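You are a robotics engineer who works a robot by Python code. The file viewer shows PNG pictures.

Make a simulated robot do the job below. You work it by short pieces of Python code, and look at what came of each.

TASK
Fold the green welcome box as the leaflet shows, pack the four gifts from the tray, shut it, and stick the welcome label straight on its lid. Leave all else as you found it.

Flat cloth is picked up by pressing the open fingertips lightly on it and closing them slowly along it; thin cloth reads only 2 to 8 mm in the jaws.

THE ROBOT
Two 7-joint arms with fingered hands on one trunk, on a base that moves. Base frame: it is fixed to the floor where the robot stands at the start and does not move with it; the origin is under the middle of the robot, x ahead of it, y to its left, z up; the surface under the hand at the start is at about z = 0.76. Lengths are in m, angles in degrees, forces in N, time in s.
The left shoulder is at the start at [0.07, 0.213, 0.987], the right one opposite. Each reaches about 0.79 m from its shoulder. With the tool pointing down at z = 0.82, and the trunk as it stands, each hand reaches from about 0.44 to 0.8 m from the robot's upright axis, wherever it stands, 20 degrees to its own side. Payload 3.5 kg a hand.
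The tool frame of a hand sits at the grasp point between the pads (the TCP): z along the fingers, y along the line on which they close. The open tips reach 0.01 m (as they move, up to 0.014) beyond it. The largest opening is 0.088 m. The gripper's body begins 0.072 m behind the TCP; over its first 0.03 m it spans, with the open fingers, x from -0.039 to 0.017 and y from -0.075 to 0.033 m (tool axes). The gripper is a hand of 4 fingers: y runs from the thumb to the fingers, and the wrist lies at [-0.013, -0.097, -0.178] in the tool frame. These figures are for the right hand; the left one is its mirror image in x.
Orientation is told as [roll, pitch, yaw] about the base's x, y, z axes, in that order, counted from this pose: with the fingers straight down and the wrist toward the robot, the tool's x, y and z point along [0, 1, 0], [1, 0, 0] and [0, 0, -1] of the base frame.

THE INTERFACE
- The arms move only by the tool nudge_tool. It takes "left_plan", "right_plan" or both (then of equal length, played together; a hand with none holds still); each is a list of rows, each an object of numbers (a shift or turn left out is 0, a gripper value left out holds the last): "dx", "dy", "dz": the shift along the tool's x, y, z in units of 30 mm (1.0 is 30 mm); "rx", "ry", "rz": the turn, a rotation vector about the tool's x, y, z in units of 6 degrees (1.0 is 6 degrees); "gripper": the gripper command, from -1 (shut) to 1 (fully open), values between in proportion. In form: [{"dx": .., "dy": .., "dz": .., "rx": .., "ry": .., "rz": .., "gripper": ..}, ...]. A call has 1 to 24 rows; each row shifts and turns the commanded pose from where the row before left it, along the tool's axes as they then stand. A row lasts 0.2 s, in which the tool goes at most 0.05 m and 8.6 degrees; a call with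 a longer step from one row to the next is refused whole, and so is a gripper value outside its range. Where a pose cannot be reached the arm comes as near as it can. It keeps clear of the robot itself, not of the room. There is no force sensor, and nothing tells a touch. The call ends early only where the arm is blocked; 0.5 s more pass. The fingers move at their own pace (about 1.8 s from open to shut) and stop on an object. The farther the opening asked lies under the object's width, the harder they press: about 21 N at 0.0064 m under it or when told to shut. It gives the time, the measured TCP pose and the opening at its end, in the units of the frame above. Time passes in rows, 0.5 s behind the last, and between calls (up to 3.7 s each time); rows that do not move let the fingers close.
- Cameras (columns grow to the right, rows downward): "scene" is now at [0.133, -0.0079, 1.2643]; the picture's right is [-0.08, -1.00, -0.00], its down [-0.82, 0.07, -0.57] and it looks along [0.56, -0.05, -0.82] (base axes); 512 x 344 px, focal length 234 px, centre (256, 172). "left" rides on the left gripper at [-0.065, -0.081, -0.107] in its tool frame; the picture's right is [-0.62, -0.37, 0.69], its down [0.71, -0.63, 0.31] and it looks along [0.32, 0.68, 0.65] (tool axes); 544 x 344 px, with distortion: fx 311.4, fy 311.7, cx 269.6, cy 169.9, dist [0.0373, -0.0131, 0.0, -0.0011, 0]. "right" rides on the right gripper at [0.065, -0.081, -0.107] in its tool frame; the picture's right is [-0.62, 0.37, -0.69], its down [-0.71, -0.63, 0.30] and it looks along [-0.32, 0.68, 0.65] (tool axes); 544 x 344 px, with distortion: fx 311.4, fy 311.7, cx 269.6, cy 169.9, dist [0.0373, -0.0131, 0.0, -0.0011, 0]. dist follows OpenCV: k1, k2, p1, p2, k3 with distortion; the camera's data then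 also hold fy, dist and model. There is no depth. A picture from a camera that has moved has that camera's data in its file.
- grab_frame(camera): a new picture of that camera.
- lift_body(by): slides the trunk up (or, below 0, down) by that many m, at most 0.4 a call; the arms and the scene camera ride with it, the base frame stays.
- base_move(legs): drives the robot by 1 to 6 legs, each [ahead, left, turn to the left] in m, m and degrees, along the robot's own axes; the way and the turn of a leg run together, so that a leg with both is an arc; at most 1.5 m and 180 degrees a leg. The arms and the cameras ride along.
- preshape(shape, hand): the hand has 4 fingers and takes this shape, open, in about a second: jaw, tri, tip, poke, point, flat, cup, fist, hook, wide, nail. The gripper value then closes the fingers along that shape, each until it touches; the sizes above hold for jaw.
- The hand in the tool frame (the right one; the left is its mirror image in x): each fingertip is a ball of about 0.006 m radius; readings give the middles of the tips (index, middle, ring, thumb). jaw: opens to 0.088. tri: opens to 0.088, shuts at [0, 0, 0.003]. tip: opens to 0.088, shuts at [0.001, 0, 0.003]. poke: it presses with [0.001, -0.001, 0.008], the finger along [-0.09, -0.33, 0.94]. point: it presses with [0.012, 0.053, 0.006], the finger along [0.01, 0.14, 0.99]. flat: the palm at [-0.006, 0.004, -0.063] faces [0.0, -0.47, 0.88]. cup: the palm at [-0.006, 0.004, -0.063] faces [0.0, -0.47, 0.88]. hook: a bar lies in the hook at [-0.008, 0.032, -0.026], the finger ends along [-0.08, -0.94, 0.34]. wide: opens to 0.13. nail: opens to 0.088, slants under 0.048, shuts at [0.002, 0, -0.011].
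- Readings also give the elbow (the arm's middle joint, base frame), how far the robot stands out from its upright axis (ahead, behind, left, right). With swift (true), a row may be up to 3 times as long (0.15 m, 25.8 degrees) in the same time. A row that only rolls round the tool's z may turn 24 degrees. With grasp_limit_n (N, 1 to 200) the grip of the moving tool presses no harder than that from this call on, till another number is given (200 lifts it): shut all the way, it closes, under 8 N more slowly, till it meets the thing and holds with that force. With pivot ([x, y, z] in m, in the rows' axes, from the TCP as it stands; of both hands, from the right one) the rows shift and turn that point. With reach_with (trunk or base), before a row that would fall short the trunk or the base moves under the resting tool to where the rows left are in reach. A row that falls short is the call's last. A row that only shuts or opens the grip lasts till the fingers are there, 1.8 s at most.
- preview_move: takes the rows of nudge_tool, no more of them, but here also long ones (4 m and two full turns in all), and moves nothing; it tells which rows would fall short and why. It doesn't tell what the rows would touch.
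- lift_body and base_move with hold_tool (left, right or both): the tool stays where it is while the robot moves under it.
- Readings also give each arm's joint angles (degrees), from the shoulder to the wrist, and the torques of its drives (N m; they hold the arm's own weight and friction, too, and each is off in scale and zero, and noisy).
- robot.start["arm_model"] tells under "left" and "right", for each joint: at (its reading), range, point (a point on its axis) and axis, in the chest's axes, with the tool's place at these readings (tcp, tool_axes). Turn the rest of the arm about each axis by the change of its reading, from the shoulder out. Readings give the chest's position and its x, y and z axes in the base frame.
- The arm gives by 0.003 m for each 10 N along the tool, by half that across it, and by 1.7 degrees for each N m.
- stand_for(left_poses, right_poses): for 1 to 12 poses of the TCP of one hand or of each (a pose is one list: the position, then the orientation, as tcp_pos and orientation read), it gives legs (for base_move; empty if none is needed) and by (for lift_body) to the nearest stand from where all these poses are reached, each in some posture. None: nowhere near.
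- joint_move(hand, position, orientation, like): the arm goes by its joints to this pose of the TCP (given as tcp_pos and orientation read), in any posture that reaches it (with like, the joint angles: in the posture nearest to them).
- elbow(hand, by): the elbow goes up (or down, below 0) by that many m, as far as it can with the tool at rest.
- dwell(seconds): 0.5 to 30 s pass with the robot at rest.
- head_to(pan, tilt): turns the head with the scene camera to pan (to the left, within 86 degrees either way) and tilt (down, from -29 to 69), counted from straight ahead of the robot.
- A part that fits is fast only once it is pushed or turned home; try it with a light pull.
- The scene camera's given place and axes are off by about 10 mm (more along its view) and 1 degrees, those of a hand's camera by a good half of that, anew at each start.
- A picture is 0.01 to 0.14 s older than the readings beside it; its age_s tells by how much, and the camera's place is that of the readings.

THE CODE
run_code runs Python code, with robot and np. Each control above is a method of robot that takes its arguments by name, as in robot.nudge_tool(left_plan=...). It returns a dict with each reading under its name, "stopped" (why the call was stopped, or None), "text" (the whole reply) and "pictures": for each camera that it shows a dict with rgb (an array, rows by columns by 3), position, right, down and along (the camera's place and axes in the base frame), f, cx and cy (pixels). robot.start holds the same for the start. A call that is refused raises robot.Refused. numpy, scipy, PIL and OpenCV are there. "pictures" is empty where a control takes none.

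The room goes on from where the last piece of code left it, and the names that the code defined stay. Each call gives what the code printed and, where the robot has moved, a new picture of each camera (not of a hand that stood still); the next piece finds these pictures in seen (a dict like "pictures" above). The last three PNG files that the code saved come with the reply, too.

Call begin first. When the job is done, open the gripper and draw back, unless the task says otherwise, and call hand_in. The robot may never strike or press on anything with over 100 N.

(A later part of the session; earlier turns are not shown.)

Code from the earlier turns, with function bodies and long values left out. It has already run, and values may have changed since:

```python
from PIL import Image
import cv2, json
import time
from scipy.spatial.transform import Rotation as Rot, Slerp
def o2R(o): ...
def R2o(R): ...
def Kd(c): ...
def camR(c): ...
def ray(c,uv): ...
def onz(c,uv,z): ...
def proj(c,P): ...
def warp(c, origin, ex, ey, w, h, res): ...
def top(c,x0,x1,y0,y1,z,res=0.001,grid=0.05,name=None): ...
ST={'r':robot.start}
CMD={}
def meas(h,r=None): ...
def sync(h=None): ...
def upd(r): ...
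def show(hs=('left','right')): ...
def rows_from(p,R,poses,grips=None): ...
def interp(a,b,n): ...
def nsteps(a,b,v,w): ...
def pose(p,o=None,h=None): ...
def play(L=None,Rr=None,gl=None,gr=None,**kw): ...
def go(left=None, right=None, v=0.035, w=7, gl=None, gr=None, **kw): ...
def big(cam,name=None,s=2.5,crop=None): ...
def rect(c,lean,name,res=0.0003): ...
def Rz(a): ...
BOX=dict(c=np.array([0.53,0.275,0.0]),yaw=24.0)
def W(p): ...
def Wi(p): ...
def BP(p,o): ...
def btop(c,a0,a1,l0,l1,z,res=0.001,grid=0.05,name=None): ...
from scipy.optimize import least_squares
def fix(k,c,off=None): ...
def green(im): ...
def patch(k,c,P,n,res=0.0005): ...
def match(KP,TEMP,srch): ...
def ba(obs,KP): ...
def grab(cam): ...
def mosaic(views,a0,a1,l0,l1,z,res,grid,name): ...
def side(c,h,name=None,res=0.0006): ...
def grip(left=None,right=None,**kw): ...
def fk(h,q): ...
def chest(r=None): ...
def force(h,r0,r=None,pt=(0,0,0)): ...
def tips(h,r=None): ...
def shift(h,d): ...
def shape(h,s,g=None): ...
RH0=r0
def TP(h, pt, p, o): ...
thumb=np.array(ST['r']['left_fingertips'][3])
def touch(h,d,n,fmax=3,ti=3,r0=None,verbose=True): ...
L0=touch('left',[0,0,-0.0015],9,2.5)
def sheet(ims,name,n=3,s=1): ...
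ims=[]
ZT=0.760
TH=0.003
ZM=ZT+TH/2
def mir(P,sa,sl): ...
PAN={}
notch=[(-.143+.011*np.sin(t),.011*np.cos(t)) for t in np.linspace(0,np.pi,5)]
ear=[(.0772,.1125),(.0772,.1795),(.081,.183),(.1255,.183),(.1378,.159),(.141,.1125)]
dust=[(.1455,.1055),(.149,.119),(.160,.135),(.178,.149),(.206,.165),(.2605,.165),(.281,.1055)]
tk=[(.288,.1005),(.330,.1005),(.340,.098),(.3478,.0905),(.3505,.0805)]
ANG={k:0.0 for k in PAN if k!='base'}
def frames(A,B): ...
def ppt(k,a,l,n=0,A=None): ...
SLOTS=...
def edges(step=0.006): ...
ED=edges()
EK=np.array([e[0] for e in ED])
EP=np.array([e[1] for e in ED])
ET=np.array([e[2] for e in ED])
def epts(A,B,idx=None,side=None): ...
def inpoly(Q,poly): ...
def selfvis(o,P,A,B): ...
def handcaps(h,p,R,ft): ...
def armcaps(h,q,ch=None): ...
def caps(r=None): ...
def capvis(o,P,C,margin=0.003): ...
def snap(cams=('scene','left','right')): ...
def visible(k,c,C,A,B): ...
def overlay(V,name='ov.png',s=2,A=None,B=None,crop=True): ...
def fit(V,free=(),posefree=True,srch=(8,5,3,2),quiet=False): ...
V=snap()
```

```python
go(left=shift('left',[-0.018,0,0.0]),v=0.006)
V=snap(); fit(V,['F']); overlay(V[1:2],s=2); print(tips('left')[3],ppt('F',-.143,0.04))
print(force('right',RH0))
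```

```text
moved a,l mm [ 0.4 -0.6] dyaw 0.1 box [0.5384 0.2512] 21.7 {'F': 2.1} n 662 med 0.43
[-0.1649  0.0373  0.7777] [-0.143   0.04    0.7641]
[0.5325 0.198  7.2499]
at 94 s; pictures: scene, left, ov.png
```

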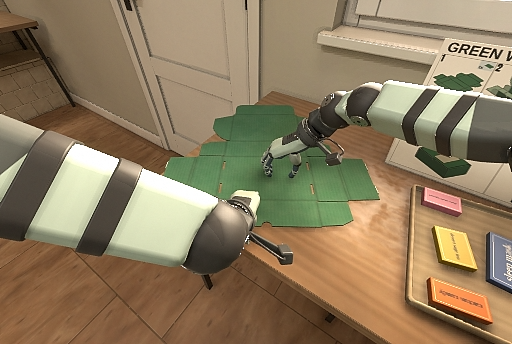

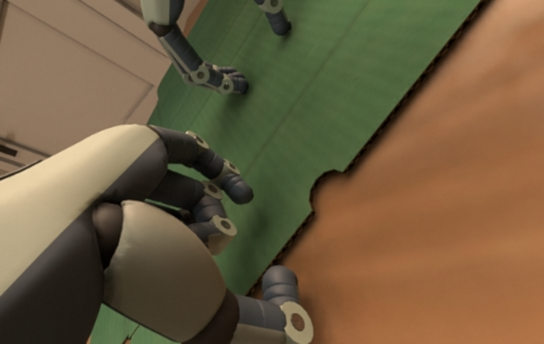

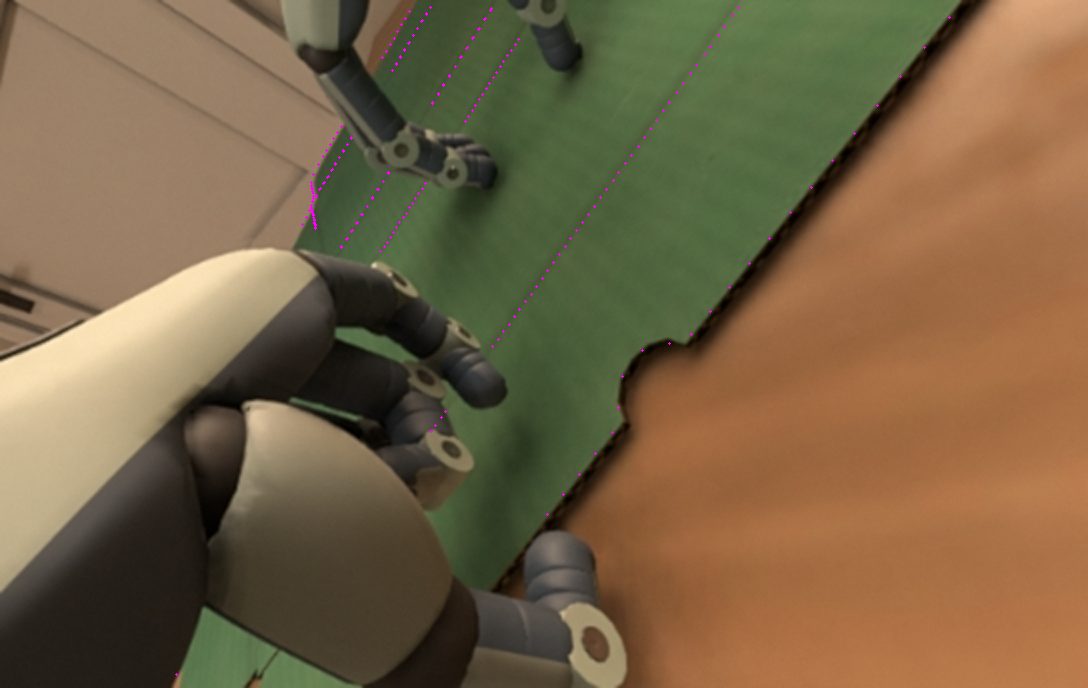

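```python
go(right=shift('right',[0,0,-0.0015])); print(force('right',RH0))
go(left=[TP('left',thumb,[-0.160,0.04,0.775],[0,-8,-10]),TP('left',thumb,[-0.158,0.04,0.7645],[0,-8,-10])],v=0.004)
print(tips('left')[3],force('left',L0).round(1))
ims=[]
for i in range(6):
    go(left=shift('left',[0.0028,0,0]))
    print(i,'cmd',Wi(CMD['left'][0]),'tip',tips('left')[3],'F',force('left',L0).round(1),ST['r']['left_fingertips'][3])
    ims.append(grab('left')['rgb'][130:344,200:460])
sheet(ims,'a.png',3,2)
```

```text
[-0.9924 -1.0988 11.6202]
[-0.1566  0.0411  0.7682] [ 2.4 -0.7 -0.9]
0 cmd [-0.1278  0.0349  0.7574] tip [-0.1549  0.0404  0.7666] F [ 2.5 -0.9 -0.8] [-0.0003, -0.0256, -0.0124]
1 cmd [-0.125   0.0349  0.7574] tip [-0.1552  0.0415  0.7673] F [ 3.  -1.2 -1.9] [0.0003, -0.0278, -0.0107]
2 cmd [-0.1222  0.0349  0.7574] tip [-0.151   0.0391  0.7676] F [0.5 0.  0.1] [-0.0011, -0.0275, -0.011]
3 cmd [-0.1194  0.0349  0.7574] tip [-0.1466  0.0396  0.7665] F [-1.6  0.4 -0.5] [-0.0008, -0.0263, -0.0115]
4 cmd [-0.1166  0.0349  0.7574] tip [-0.1468  0.0393  0.7669] F [-3.3  0.7 -0.3] [-0.0012, -0.0269, -0.0122]
5 cmd [-0.1138  0.0349  0.7574] tip [-0.1432  0.0409  0.7658] F [-3.6  0.6 -1. ] [-0.0005, -0.0273, -0.0111]
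at 100 s; pictures: scene, left, a.png
```

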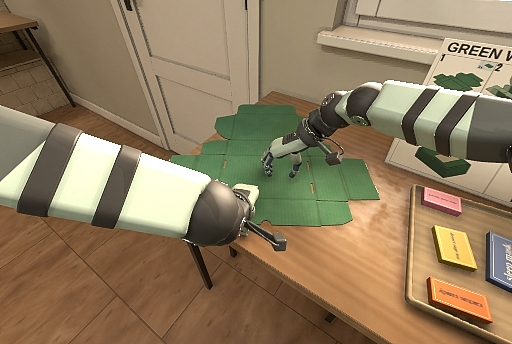

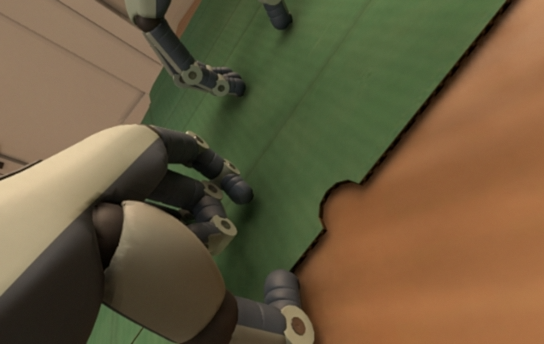

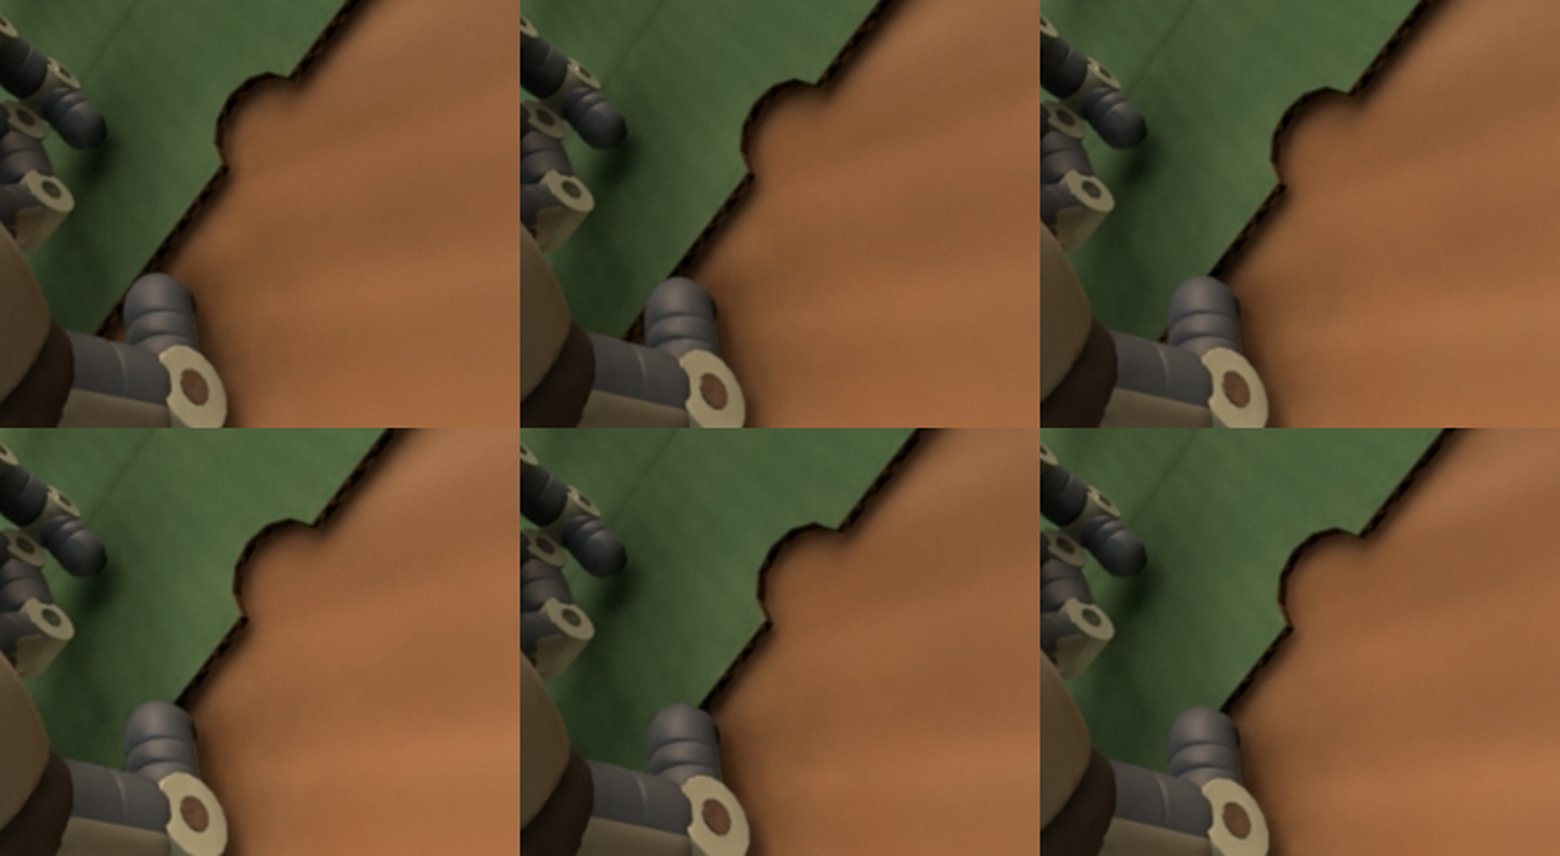

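```python
ims=[]
for i,da in enumerate([0,0.0002,0.0005,0.0008,0.001,0.0013]):
    go(left=shift('left',[da,0,0.0035]))
    print(i,'cmd',Wi(CMD['left'][0]),'tip',tips('left')[3],'F',force('left',L0).round(1),ST['r']['left_fingertips'][3])
    ims.append(grab('left')['rgb'][130:344,200:460])
sheet(ims,'a.png',3,2)
V=snap(); fit(V,['F']); print(tips('left')[3],ppt('F',-.143,0.04))
```

```text
0 cmd [-0.1138  0.0349  0.7609] tip [-0.1443  0.0415  0.7677] F [-2.5  0.5 -3.9] [0.0005, -0.0283, -0.0111]
1 cmd [-0.1136  0.0349  0.7644] tip [-0.1412  0.0414  0.7714] F [-2.6  1.3 -4.7] [-0.0009, -0.0268, -0.0115]
2 cmd [-0.1131  0.0349  0.7679] tip [-0.1416  0.0393  0.7768] F [-3.3  2.9 -4.8] [-0.0031, -0.0265, -0.0124]
3 cmd [-0.1123  0.0349  0.7714] tip [-0.1392  0.0371  0.7789] F [-2.5  2.6 -5.4] [-0.0043, -0.0254, -0.0121]
4 cmd [-0.1113  0.0349  0.7749] tip [-0.1409  0.0368  0.7809] F [ 0.8  1.  -8. ] [-0.0052, -0.0274, -0.0118]
5 cmd [-0.11    0.0349  0.7784] tip [-0.1401  0.0373  0.785 ] F [-3.1  2.2 -5.9] [-0.0052, -0.0274, -0.0118]
moved a,l mm [ 5.8 -2.2] dyaw -1.2 box [0.5447 0.2513] 20.4 {'F': 17.3} n 621 med 0.29
[-0.1468  0.0363  0.785 ] [-0.1399  0.04    0.782 ]
at 103 s; pictures: scene, left, a.png
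```

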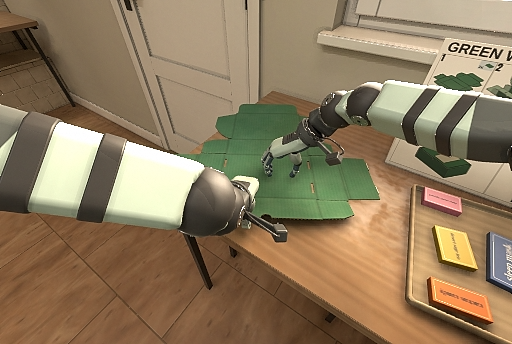

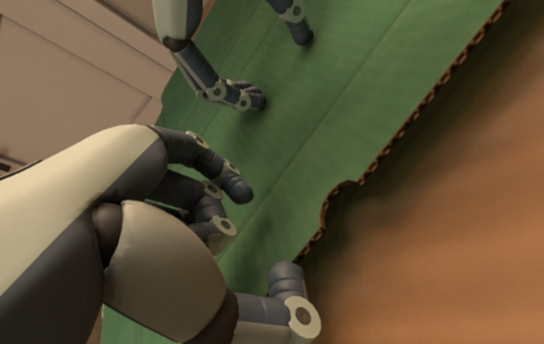

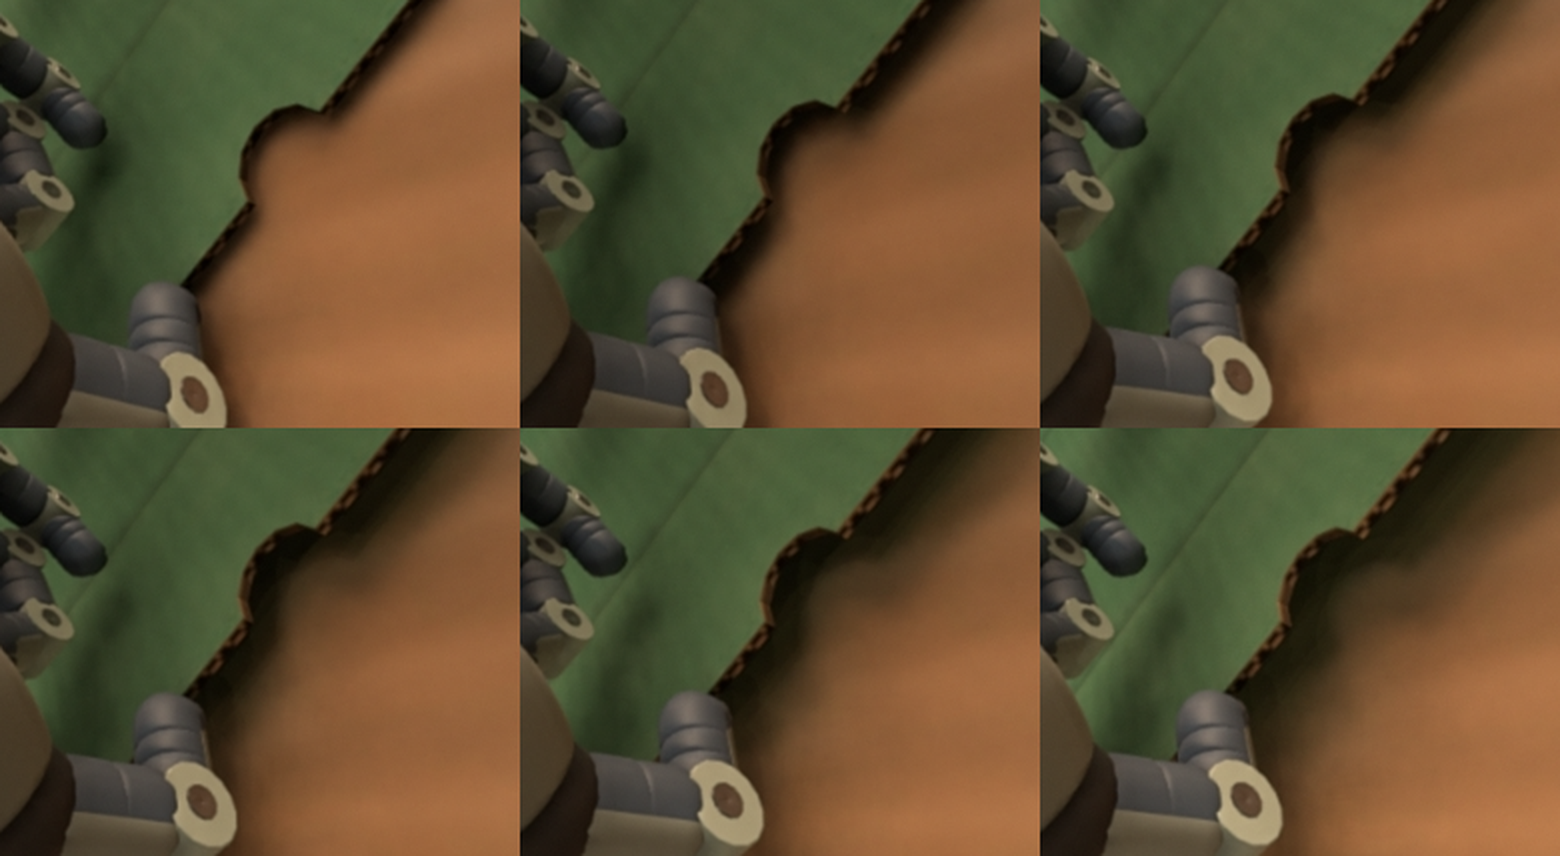

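```python
go(left=shift('left',[-0.022,0,0.0]),v=0.006)
ANG['F']=12
V=snap(); fit(V,['F']); overlay(V[:2],s=1.4); print(tips('left')[3],ppt('F',-.143,0.04))
print(force('right',RH0),force('left',L0),tips('right'))
```

```text
moved a,l mm [-0.7 -0.1] dyaw 0.0 box [0.5441 0.2509] 20.4 {'F': 2.7} n 614 med 0.29
[-0.1651  0.0389  0.788 ] [-0.1429  0.04    0.7648]
[ 1.2263 -0.7742 10.8025] [ 3.3769 -0.807  -3.1058] [[-0.0054 -0.007   0.7696]
 [ 0.009  -0.009   0.7696]
 [ 0.0237 -0.0084  0.7721]
 [-0.0045 -0.0618  0.7693]]
at 105 s; pictures: scene, left, ov.png
```

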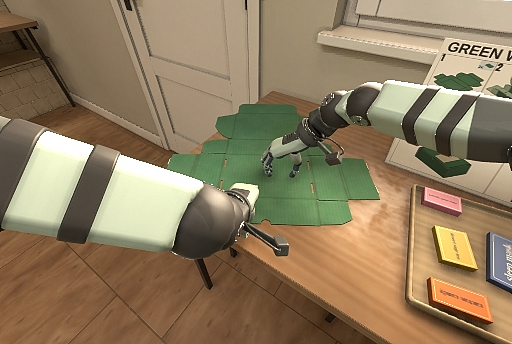

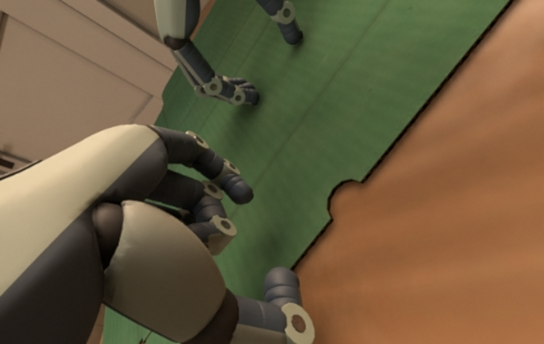

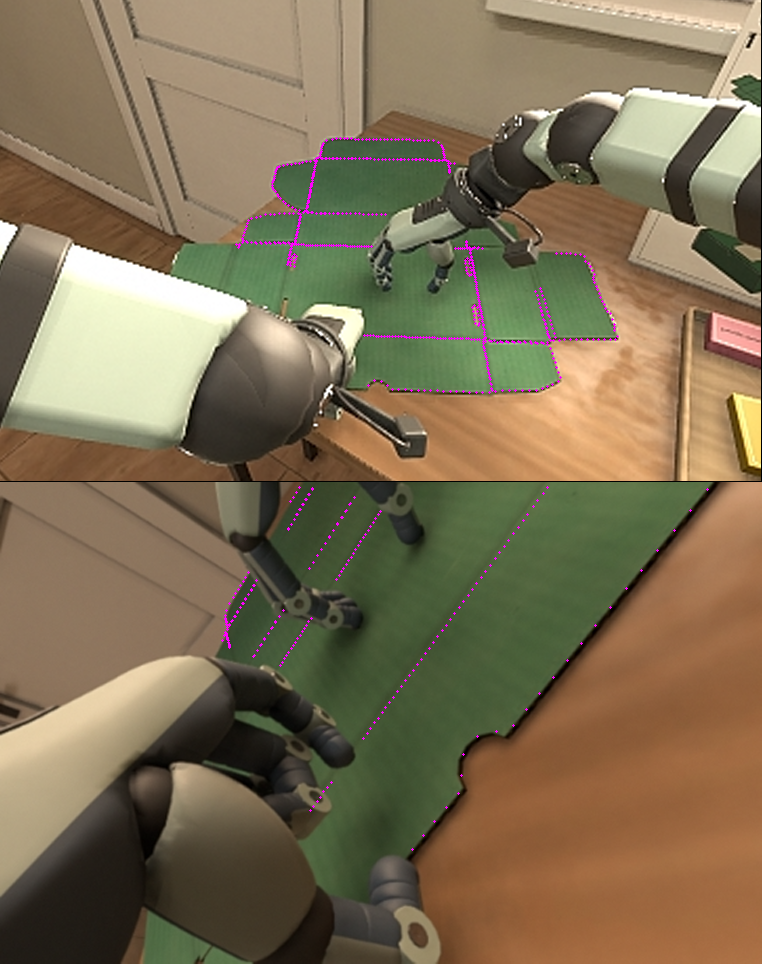

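```python
ANG['F']=0
def arcF(th,rad,off): 
    t=np.radians(th); return np.array([-0.074-rad*np.cos(t)+off[0],0.04,ZM+rad*np.sin(t)+off[1]])
go(left=[TP('left',thumb,[-0.162,0.04,0.775],[0,-8,-10]),TP('left',thumb,[-0.157,0.04,0.7645],[0,-8,-10])],v=0.005)
go(left=TP('left',thumb,[-0.1435,0.04,0.7645],[0,-8,-10]),v=0.003)
print(tips('left')[3],force('left',L0).round(1))
ims=[]
for seg in ([3,7,11,15,20],[25,30,35,40,45],[50,55,60,65]):
    wp=[TP('left',thumb,arcF(th,0.0645-th*0.00007,(-0.005,0.003)),[0,-8,-10]) for th in seg]
    go(left=wp,v=0.01)
    ANG['F']=seg[-1]-3; V=snap(); fit(V,['F']); print(tips('left')[3],ppt('F',-.143,0.04),force('left',L0).round(1),force('right',RH0).round(1),ST['r']['left_fingertips'][3])
    ims+= [V[0][1]['rgb'],V[1][1]['rgb'],V[2][1]['rgb']]
sheet(ims,'a.png',3,1)
```

```text
[-0.1483  0.0419  0.7667] [-6.9  1.7  3.6]
moved a,l mm [ 3.2 -0. ] dyaw -1.1 box [0.5471 0.252 ] 19.3 {'F': 4.8} n 518 med 0.33
[-0.141   0.0384  0.7875] [-0.1428  0.04    0.7672] [ 4.2 -0.5 -4.9] [ 1.  -0.8 10.5] [-0.0007, -0.026, -0.0115]
moved a,l mm [ 0.  -0.3] dyaw 0.2 box [0.5472 0.2518] 19.5 {'F': 50.5} n 426 med 0.40
[-0.1217  0.0406  0.8082] [-0.1179  0.04    0.8148] [ 4.2 -0.1 -4.6] [ 1.1 -1.2 10.9] [-0.0012, -0.0263, -0.0115]
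moved a,l mm [-0.   1.9] dyaw -0.0 box [0.5466 0.2535] 19.5 {'F': 54.9} n 396 med 0.40
[-0.1039  0.039   0.8205] [-0.1136  0.04    0.818 ] [ 3.5  0.1 -4.1] [ 1.4 -0.6 10.6] [-0.0012, -0.0263, -0.0115]
at 112 s; pictures: scene, left, a.png
```

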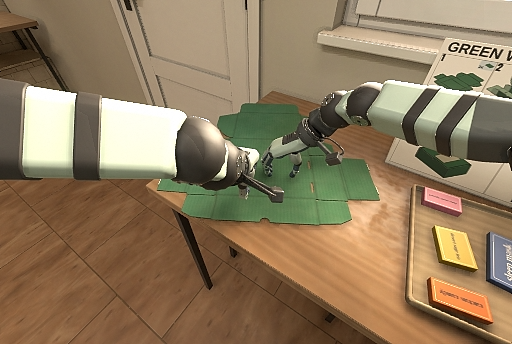

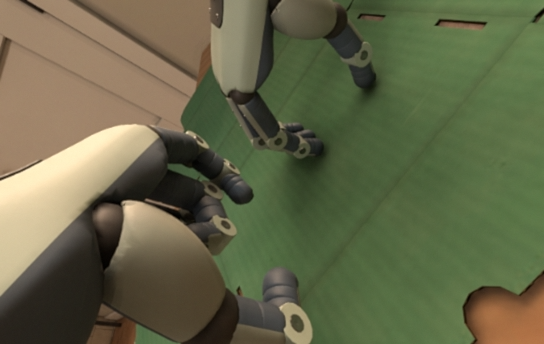

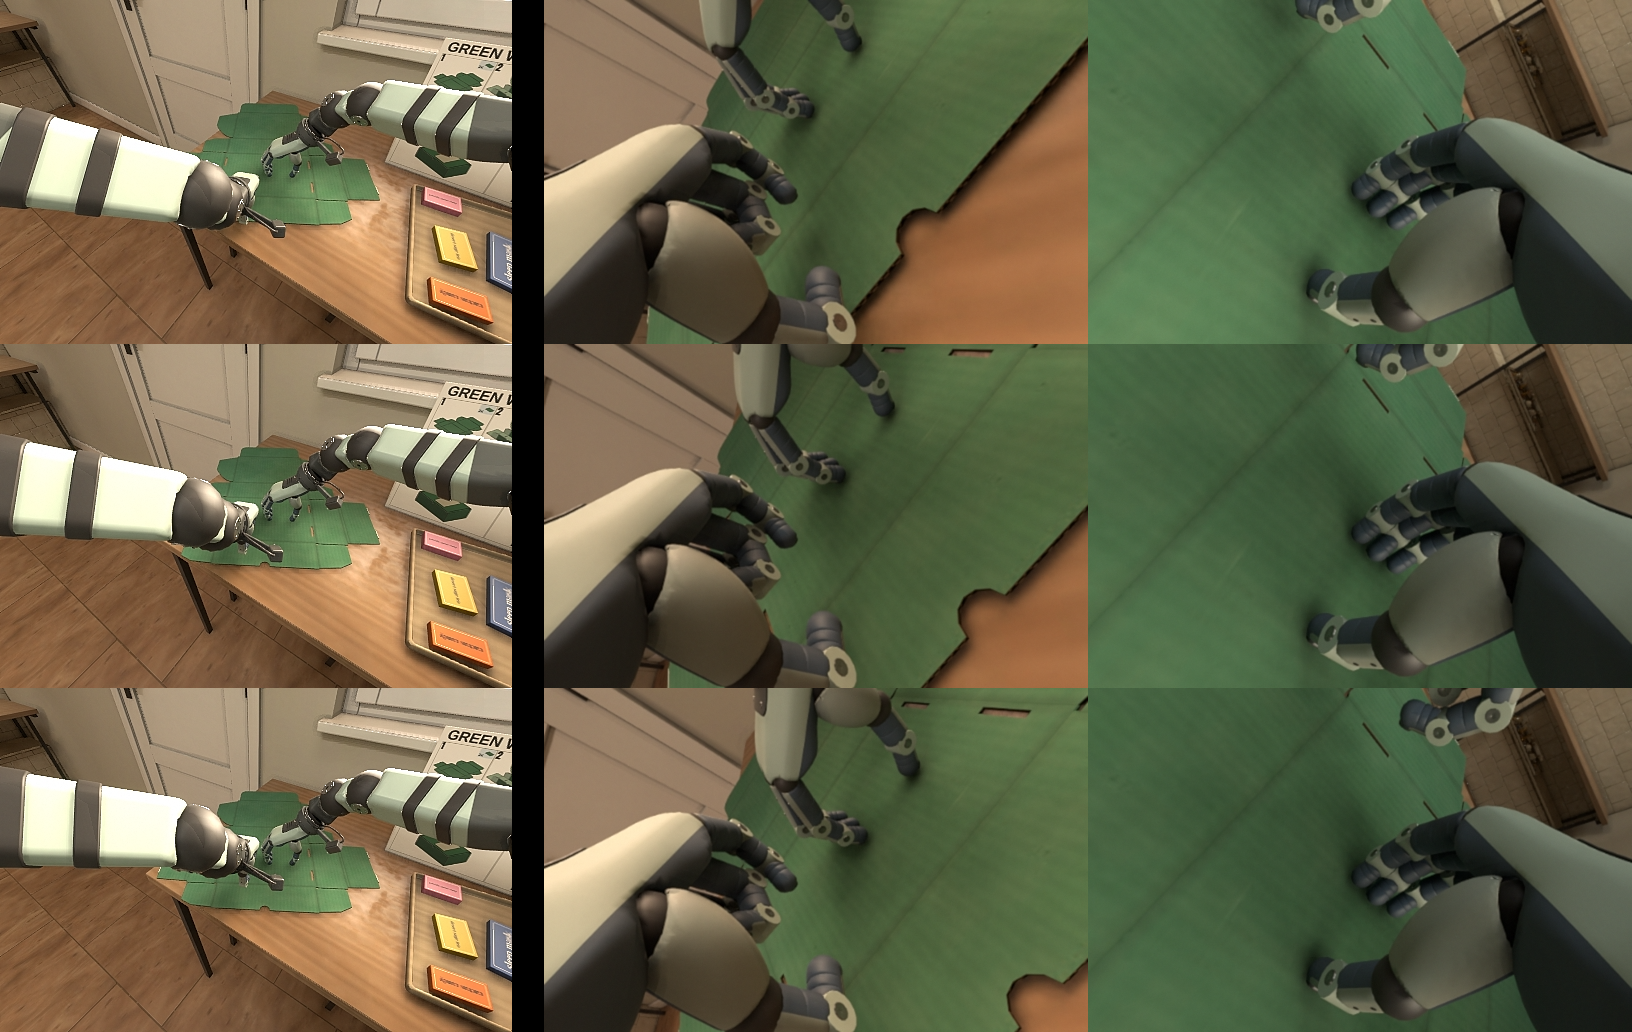

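```python
ANG['F']=4
go(left=[TP('left',thumb,[-0.162,0.04,0.81],[0,-8,-10]),TP('left',thumb,[-0.162,0.04,0.778],[0,-8,-10])],v=0.02)
V=snap(); fit(V,['F'])
go(left=TP('left',thumb,[-0.157,0.04,0.7650],[0,-8,-10]),v=0.004)
go(left=TP('left',thumb,[-0.1445,0.04,0.7650],[0,-8,-10]),v=0.003)
print(tips('left')[3],force('left',L0).round(1))
ims=[grab('left')['rgb']]
for seg in ([4,7],[11,15]):
    wp=[TP('left',thumb,arcF(th,0.0645-th*0.00007,(-0.005,0.001)),[0,-8,-10]) for th in seg]
    go(left=wp,v=0.002)
    ANG['F']=seg[-1]-3; V=snap(); fit(V,['F']); print(tips('left')[3],ppt('F',-.143,0.04),force('left',L0).round(1),force('right',RH0).round(1),ST['r']['left_fingertips'][3])
    ims+= [V[1][1]['rgb']]
sheet(ims,'a.png',3,1)
```

```text
moved a,l mm [-0.3 -2. ] dyaw -0.1 box [0.547  0.2516] 19.4 {'F': 3.8} n 606 med 0.25
[-0.1472  0.0381  0.7671] [-0.9  0.5 -3.2]
moved a,l mm [2.  0.6] dyaw -0.8 box [0.5486 0.2528] 18.5 {'F': 8.4} n 555 med 0.20
[-0.1468  0.0382  0.7704] [-0.1423  0.04    0.7715] [-2.4  0.7 -4.9] [ 1.5 -1.2 10.4] [-0.0006, -0.027, -0.0113]
moved a,l mm [ 2.3 -0.6] dyaw -0.4 box [0.5509 0.253 ] 18.1 {'F': 12.3} n 549 med 0.17
[-0.1447  0.0382  0.7787] [-0.1414  0.04    0.7762] [-3.5  3.  -5.6] [ 1.7 -1.4 10.3] [-0.0039, -0.0265, -0.0113]
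at 119 s; pictures: scene, left, a.png
```

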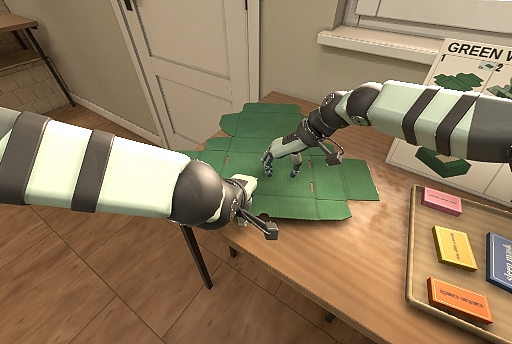

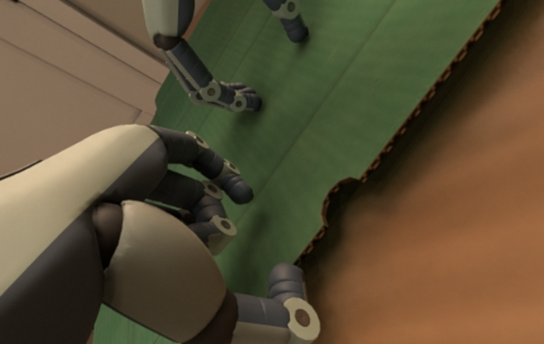

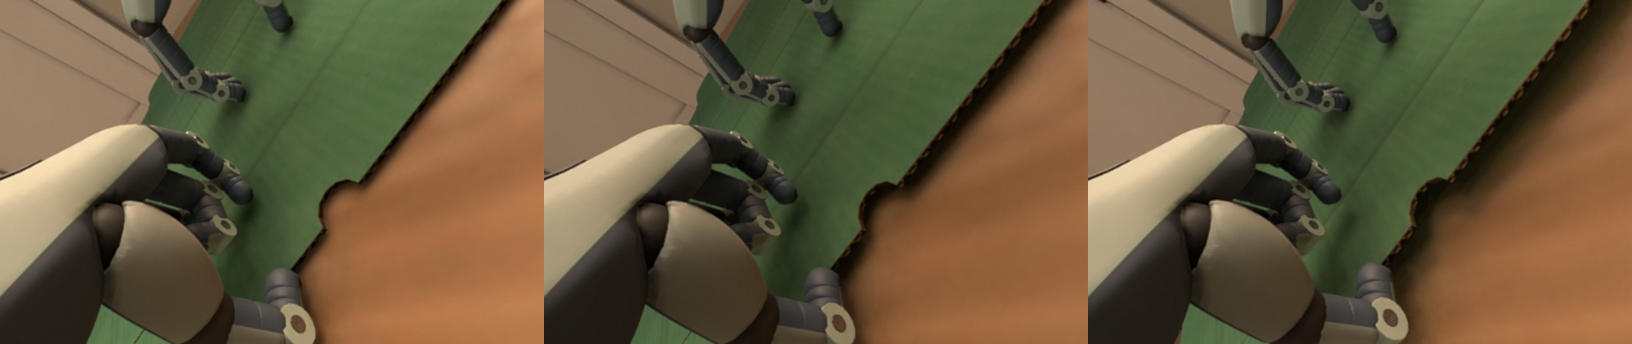

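```python
ims=[]
for th in [21,28,35,42,49,56]:
    prev=ANG['F']
    go(left=TP('left',thumb,arcF(th,0.0660,(-0.005,0.002)),[0,-8,-8]),v=0.003)
    ANG['F']=prev+7; V=snap(); fit(V,['F']); Fz=force('left',L0); print(th,tips('left')[3],ppt('F',-.143,0.04),Fz.round(1),force('right',RH0).round(1),ST['r']['left_fingertips'][3])
    ims+= [V[1][1]['rgb']]
    if abs(ANG['F']-th)>7 or Fz[0]>2.5: break
sheet(ims,'a.png',3,1)
```

```text
moved a,l mm [ 1.2 -0.1] dyaw -0.0 box [0.5521 0.2533] 18.1 {'F': 19.1} n 588 med 0.23
21 [-0.1447  0.0366  0.7878] [-0.1392  0.04    0.784 ] [-1.5  1.6 -8.5] [ 1.7 -1.5 10.2] [-0.0049, -0.0268, -0.0117]
moved a,l mm [ 1.2 -0.3] dyaw -0.2 box [0.5533 0.2534] 17.8 {'F': 25.7} n 576 med 0.21
28 [-0.1414  0.0367  0.7944] [-0.1362  0.04    0.7914] [-2.2  1.6 -7.4] [ 2.3 -1.3 10.5] [-0.0049, -0.0268, -0.0117]
moved a,l mm [3.8 1. ] dyaw -0.6 box [0.5566 0.2555] 17.3 {'F': 32.5} n 552 med 0.44
35 [-0.1391  0.0343  0.8013] [-0.1322  0.04    0.7985] [-2.3  2.  -7.2] [ 2.9 -1.  10.5] [-0.004, -0.0268, -0.0114]
moved a,l mm [1.4 0. ] dyaw -0.8 box [0.5579 0.2559] 16.5 {'F': 40.4} n 510 med 0.26
42 [-0.1335  0.0347  0.8094] [-0.1265  0.04    0.8063] [-6.7  2.1 -3.2] [ 3.1 -1.  10.6] [-0.0048, -0.0274, -0.0125]
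moved a,l mm [ 1.4 -0.6] dyaw -1.3 box [0.5595 0.2557] 15.2 {'F': 47.5} n 534 med 0.49
49 [-0.1265  0.0334  0.8158] [-0.1206  0.04    0.8123] [-3.8  1.6 -5.5] [ 3.1 -0.7 10.2] [-0.0044, -0.0255, -0.0128]
moved a,l mm [4.1 1. ] dyaw -0.5 box [0.5631 0.2577] 14.7 {'F': 51.6} n 463 med 0.47
56 [-0.1219  0.0333  0.8195] [-0.1169  0.04    0.8156] [-3.2  0.9 -4.7] [ 2.8 -0.8 10.2] [-0.0045, -0.0267, -0.0116]
at 126 s; pictures: scene, left, a.png
```

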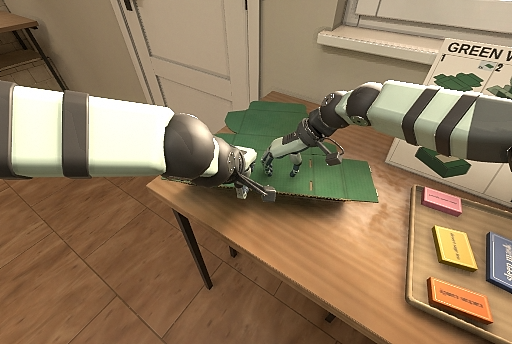

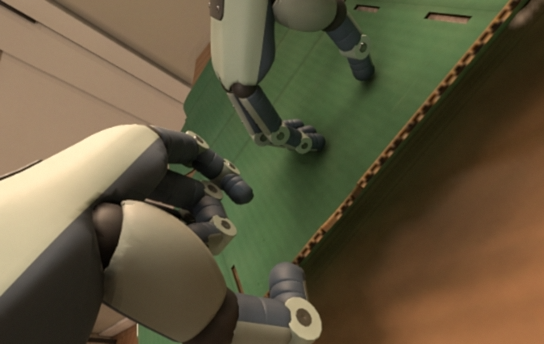

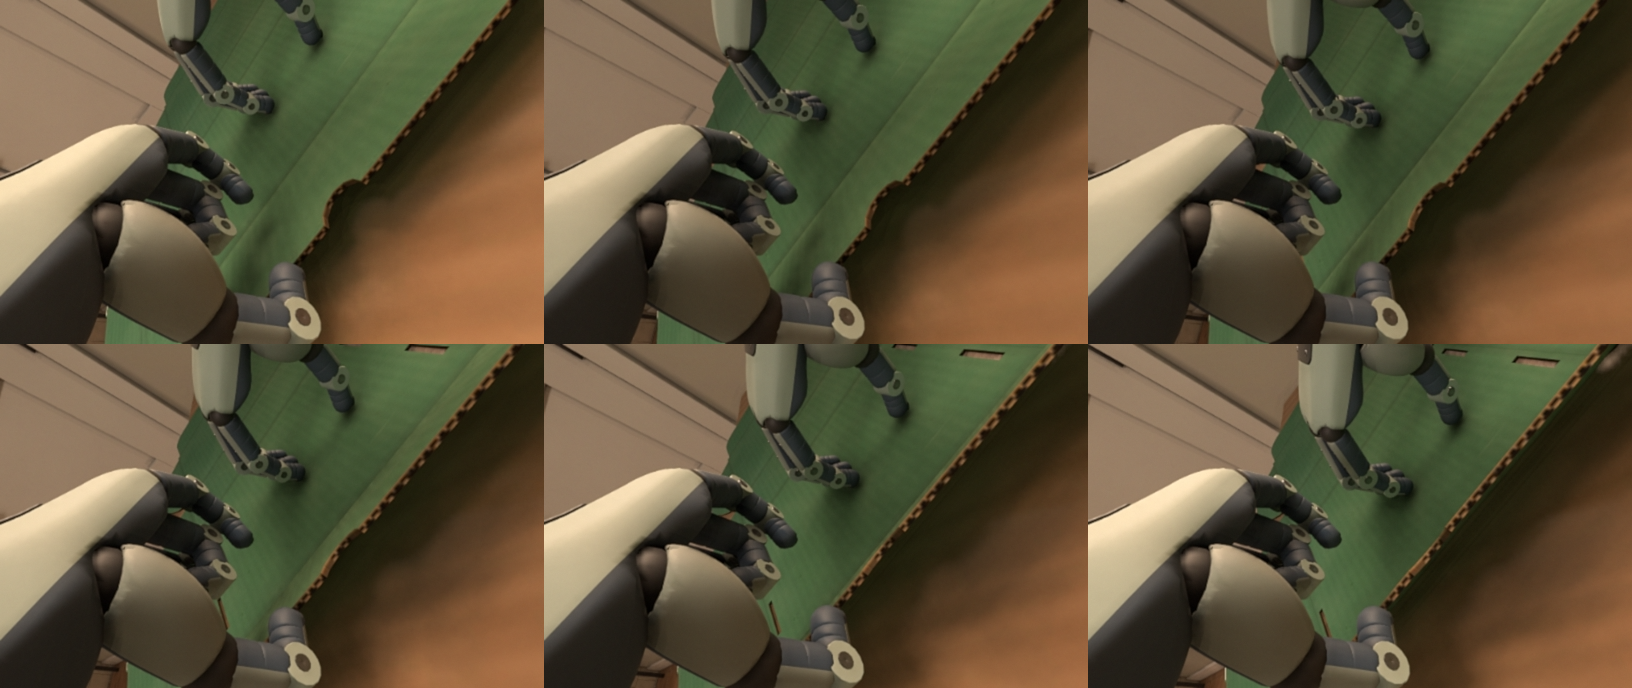

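```python
ims=[]
for th in [66,76,86]:
    prev=ANG['F']
    go(left=TP('left',thumb,arcF(th,0.0670,(-0.005,0.002)),[0,-8,-8]),v=0.004)
    ANG['F']=th-4; V=snap(); fit(V,['F']); Fz=force('left',L0); print(th,tips('left')[3],ppt('F',-.143,0.04),Fz.round(1),force('right',RH0).round(1),ST['r']['left_fingertips'][3])
    ims+= [V[1][1]['rgb']]
for th in [70,55]:
    go(left=TP('left',thumb,arcF(th,0.070+(70-th)*0.0008,(-0.007,0.002)),[0,-8,-8]),v=0.004)
    ANG['F']=th-4; V=snap(); fit(V,['F']); Fz=force('left',L0); print(th,tips('left')[3],ppt('F',-.143,0.04),Fz.round(1),force('right',RH0).round(1),ST['r']['left_fingertips'][3])
    ims+= [V[1][1]['rgb']]
sheet(ims,'a.png',3,1); overlay(V,s=1.3)
```

```text
moved a,l mm [ 2.  -0.6] dyaw -1.0 box [0.5652 0.2576] 13.7 {'F': 63.3} n 478 med 0.48
66 [-0.1106  0.0356  0.827 ] [-0.105   0.04    0.8232] [-3.9  0.9 -1.9] [ 2.8 -0.4 10.3] [-0.0038, -0.026, -0.0115]
moved a,l mm [ 0.1 -0.5] dyaw -0.0 box [0.5654 0.2572] 13.6 {'F': 76.5} n 548 med 0.43
76 [-0.099   0.0346  0.8333] [-0.0901  0.04    0.8286] [-3.3 -0.4 -1.5] [3.  0.  9.9] [-0.0043, -0.0278, -0.0127]
moved a,l mm [-2.  -0.5] dyaw 0.2 box [0.5635 0.2562] 13.8 {'F': 83.5} n 621 med 0.50
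86 [-0.0834  0.0383  0.8337] [-0.0818  0.04    0.8301] [-0.5 -0.6 -3.8] [ 2.5 -0.  10.2] [-0.0004, -0.0269, -0.0122]
moved a,l mm [ 1.8 -0.1] dyaw -0.2 box [0.5653 0.2565] 13.6 {'F': 55.2} n 504 med 0.44
70 [-0.1062  0.0371  0.8334] [-0.1134  0.04    0.8182] [ 4.8  0.4 -5.8] [ 2.3 -0.4 10.4] [-0.0032, -0.0254, -0.0125]
moved a,l mm [1.4 0.1] dyaw 0.2 box [0.5666 0.2569] 13.8 {'F': 53.0} n 538 med 0.49
55 [-0.13    0.039   0.8332] [-0.1155  0.04    0.8166] [ 4.4  0.1 -5.7] [ 2.1 -0.6 10.5] [-0.0011, -0.0271, -0.0119]
at 133 s; pictures: scene, left, a.png, ov.png
```

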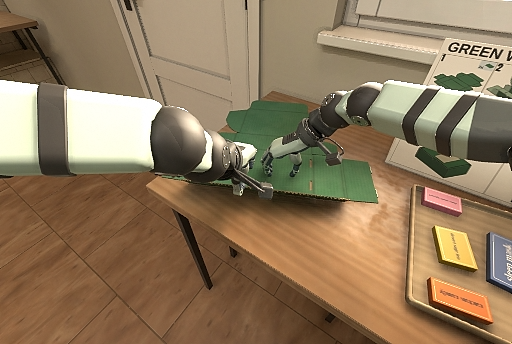

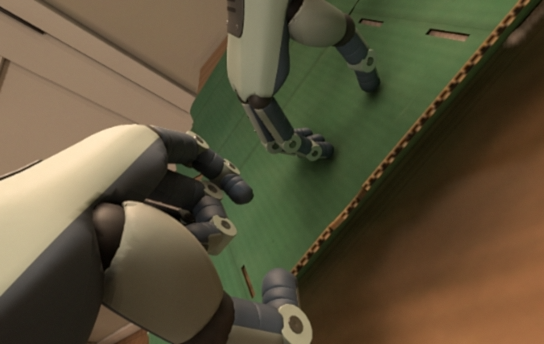

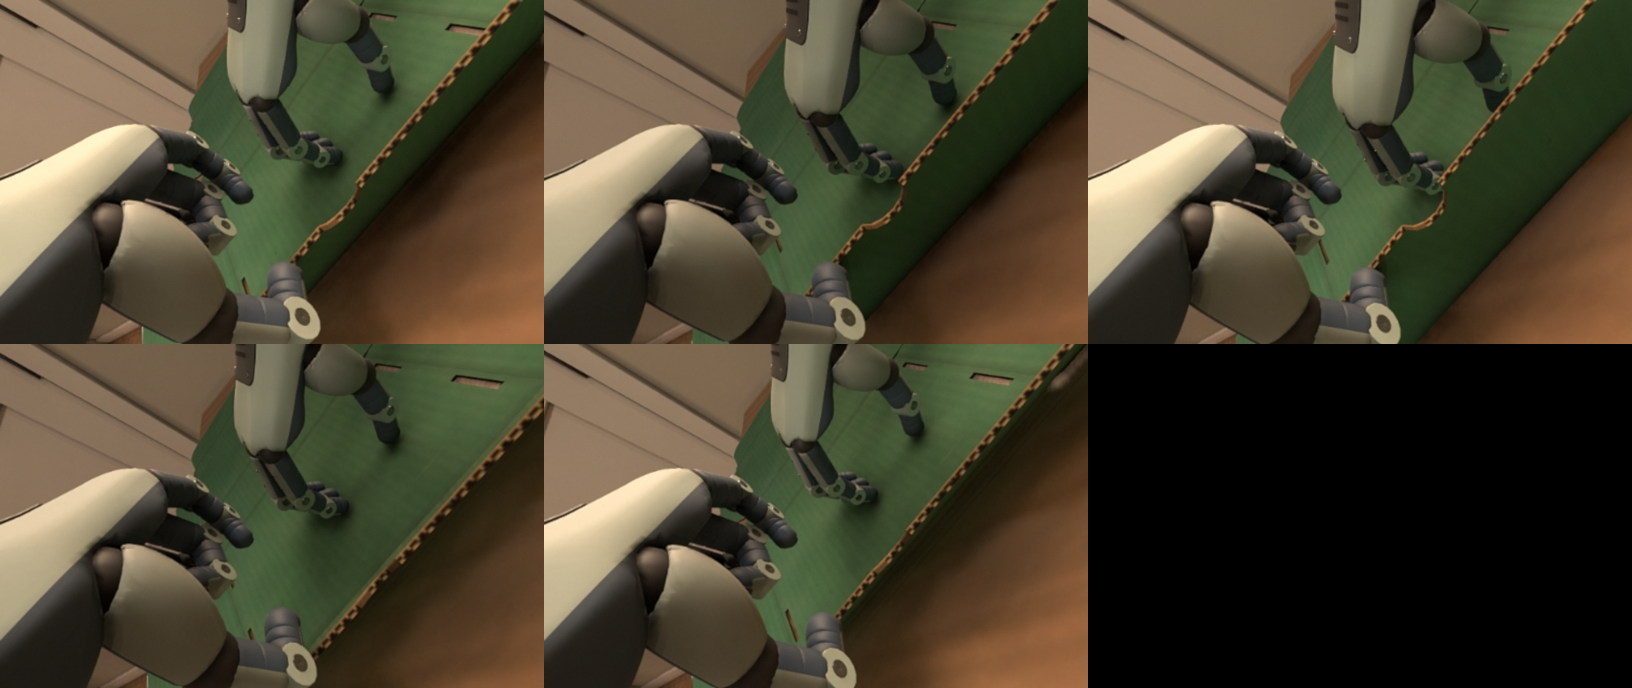

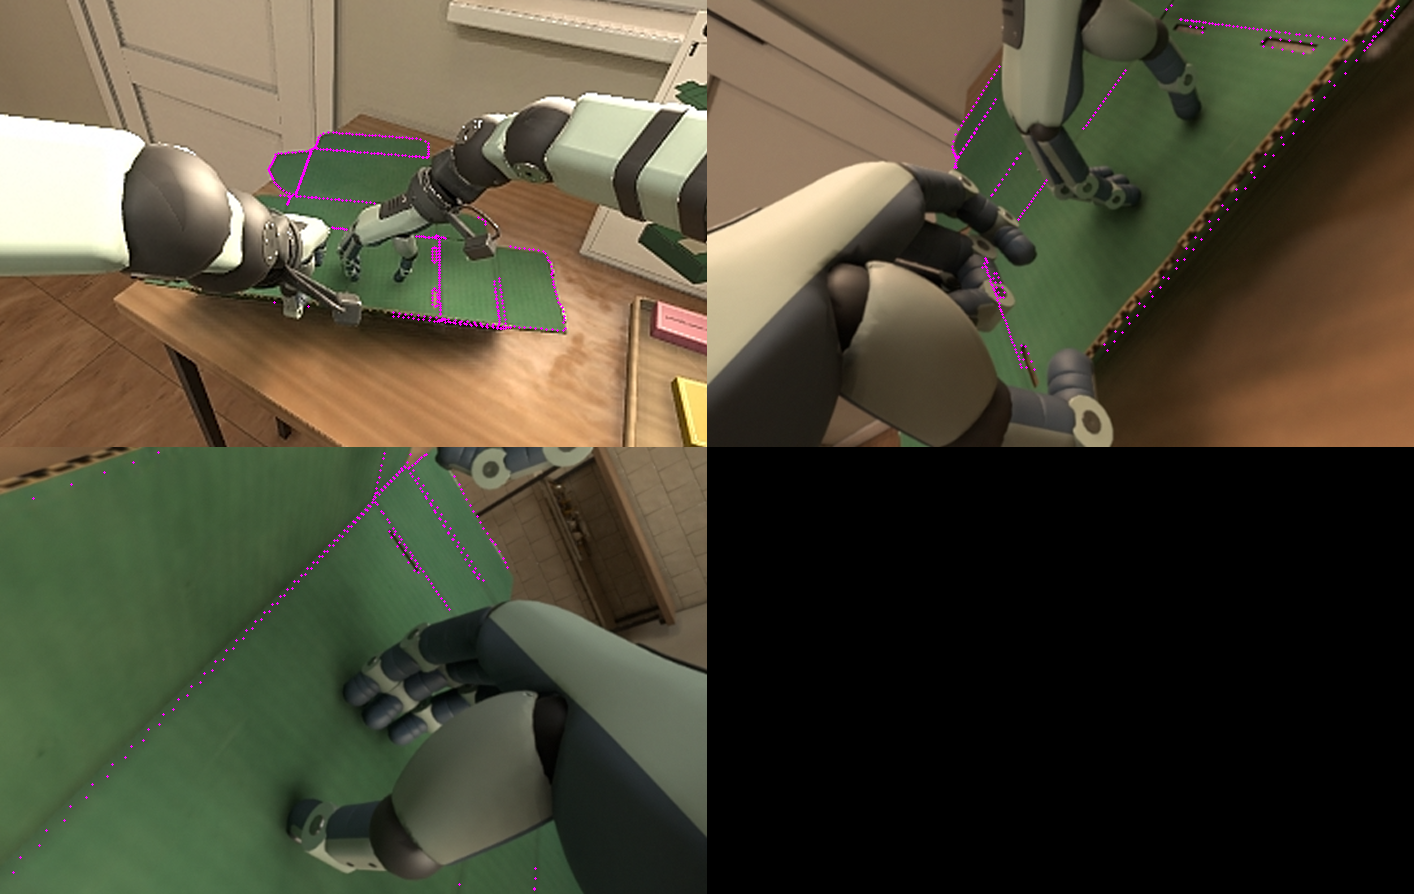

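```python
from scipy.ndimage import map_coordinates
# outward sign for each edge sample, and hinge flags
EO=np.zeros(len(EK)); EH=np.zeros(len(EK),bool)
for k in PAN:
    m=np.where(EK==k)[0]; nrm=np.c_[ET[m,1],-ET[m,0]]; Q=EP[m,:2]+nrm*0.0008
    ins=inpoly(Q,PAN[k][3])
    if k=='base':
        for sl in SLOTS: ins&=~inpoly(Q,sl)
    EO[m]=np.where(ins,-1,1); Q=EP[m,:2]+nrm*0.0005*EO[m][:,None]
    for k2 in PAN:
        if k2!=k and (PAN[k2][0]==k or PAN[k][0]==k2): EH[m]|=inpoly(Q,PAN[k2][3])
def profiles(k,c,C,A,B,sr,sel=None):
    ok,P,T,N,uv=visible(k,c,C,A,B)
    if sel is not None: ok&=sel
    idx=np.where(ok)[0]
    if len(idx)<2: return None
    t=proj(c,P[idx]+T[idx]*0.001)-uv[idx]; tl=np.linalg.norm(t,axis=1,keepdims=True); t/=tl+1e-9; n=np.c_[-t[:,1],t[:,0]]
    o=proj(c,P[idx]+np.cross(T[idx],N[idx])*EO[idx][:,None]*0.001)-uv[idx]; n*=np.sign((o*n).sum(1))[:,None]
    ds=np.arange(-sr-1.5,sr+1.51,0.5)
    if 'lg' not in c: c['lg']=np.log(c['rgb'].astype('f4')+10)
    im=c['lg']; prof=0
    for e in(-2,0,2):
        Q=uv[idx][:,None]+n[:,None]*ds[None,:,None]+t[:,None]*e
        prof=prof+np.stack([map_coordinates(im[...,ch],[Q[...,1],Q[...,0]],order=1,mode='nearest') for ch in range(3)],-1)/3
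    gr=np.clip(prof[...,1]-prof[...,0],-0.1,0.25); lum=prof.mean(-1)
    gi,go_=gr[:,:-4],gr[:,4:]; dl=np.minimum(np.abs(lum[:,4:]-lum[:,:-4]),0.4)
    g=np.where(EH[idx][:,None],0.5*dl*(go_>0.1),np.maximum(3*(gi-go_)+0.7*dl,0))*np.clip(gi/0.1,0,1)
    sg=np.sign(((c['position']-P[idx])*N[idx]).sum(1))
    return idx,sg,uv[idx],n,g,ds[2:-2],np.minimum(tl[:,0]*6/5,1.5)
def kids(n): 
    out=[n]
    for k,v in PAN.items():
        if v[0]==n: out+=kids(k)
    return out
def scan(V,name,lo,hi,step=2,own=False):
    sel=np.isin(EK,[name] if own else kids(name)); sc=[]; an=np.arange(lo,hi+.1,step)
    for a in an:
        A=dict(ANG); A[name]=a; s=0
        for k,c,C in V:
            pr=profiles(k,c,C,A,BOX,2,sel)
            if pr: s+=((np.minimum(pr[4].max(1),0.6)-0.08)*pr[6]).sum()
        sc.append(s)
    sc=np.array(sc); ANG[name]=float(an[sc.argmax()]); return ANG[name]
def fit(V,free=(),posefree=True,srch=(7,4,2.5,2),quiet=False):
    names=list(free); c0=BOX['c'].copy(); y0=BOX['yaw']
    def unpack(x):
        A=dict(ANG); A.update(zip(names,x[3:])); return A,dict(c=c0+[x[0]/1000,x[1]/1000,0],yaw=y0+x[2])
    x=np.r_[0,0,0,[ANG[n] for n in names]]; x00=x.copy()
    for sr in srch:
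        A,B=unpack(x); obs=[]
        for k,c,C in V:
            pr=profiles(k,c,C,A,B,sr*(1 if k=='scene' else 1.6))
            if not pr: continue
            idx,sg,uv,n,g,d2,tl=pr
            sc=g*np.exp(-d2**2/(2*(d2[-1]*0.9)**2)); j=sc.argmax(1); gm=g[np.arange(len(j)),j]
            good=(gm>0.09)&(j>0)&(j<len(d2)-1)
            obs.append((c,idx[good],sg[good],(uv+n*d2[j][:,None])[good],n[good],np.minimum(gm[good],0.5)/0.5*(1 if k=='scene' else 0.6)))
        def res(x):
            A,B=unpack(x); out=[(x[:3])*(0.01 if posefree else 100),(x[3:]-x00[3:])*0.01]; Pa,_,Na=epts(A,B)
            for c,idx,sg,u,n,w in obs:
                if len(idx): out.append(((proj(c,Pa[idx]+Na[idx]*(TH/2*sg)[:,None])-u)*n).sum(1)*w)
            return np.concatenate(out)
        s=least_squares(res,x,loss='cauchy',f_scale=max(0.6,sr/4),max_nfev=15); x=s.x
    A,B=unpack(x); d=Wi(B['c']); ANG.update(A); BOX.update(B)
    if not quiet: print('moved a,l mm',(d[:2]*1000).round(1),'dyaw %.1f'%x[2],'box',BOX['c'][:2],'%.1f'%BOX['yaw'],{n:round(float(ANG[n]),1) for n in names},'n',len(s.fun),'med %.2f'%np.median(np.abs(s.fun)))
t0=time.time(); print(scan(V,'F',0,120)); fit(V,['F']); fit(V,['F','eFL','eFR']); print(time.time()-t0); overlay(V,s=1.3)
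```

```text
50.0
moved a,l mm [-0.9 -0.2] dyaw -0.2 box [0.5658 0.2566] 13.6 {'F': 53.7} n 372 med 0.46
moved a,l mm [-0.9 -0.1] dyaw -0.2 box [0.5649 0.2563] 13.4 {'F': 54.2, 'eFL': -1.0, 'eFR': 6.3} n 376 med 0.41
9.33209776878357
at 133 s; pictures: ov.png
```

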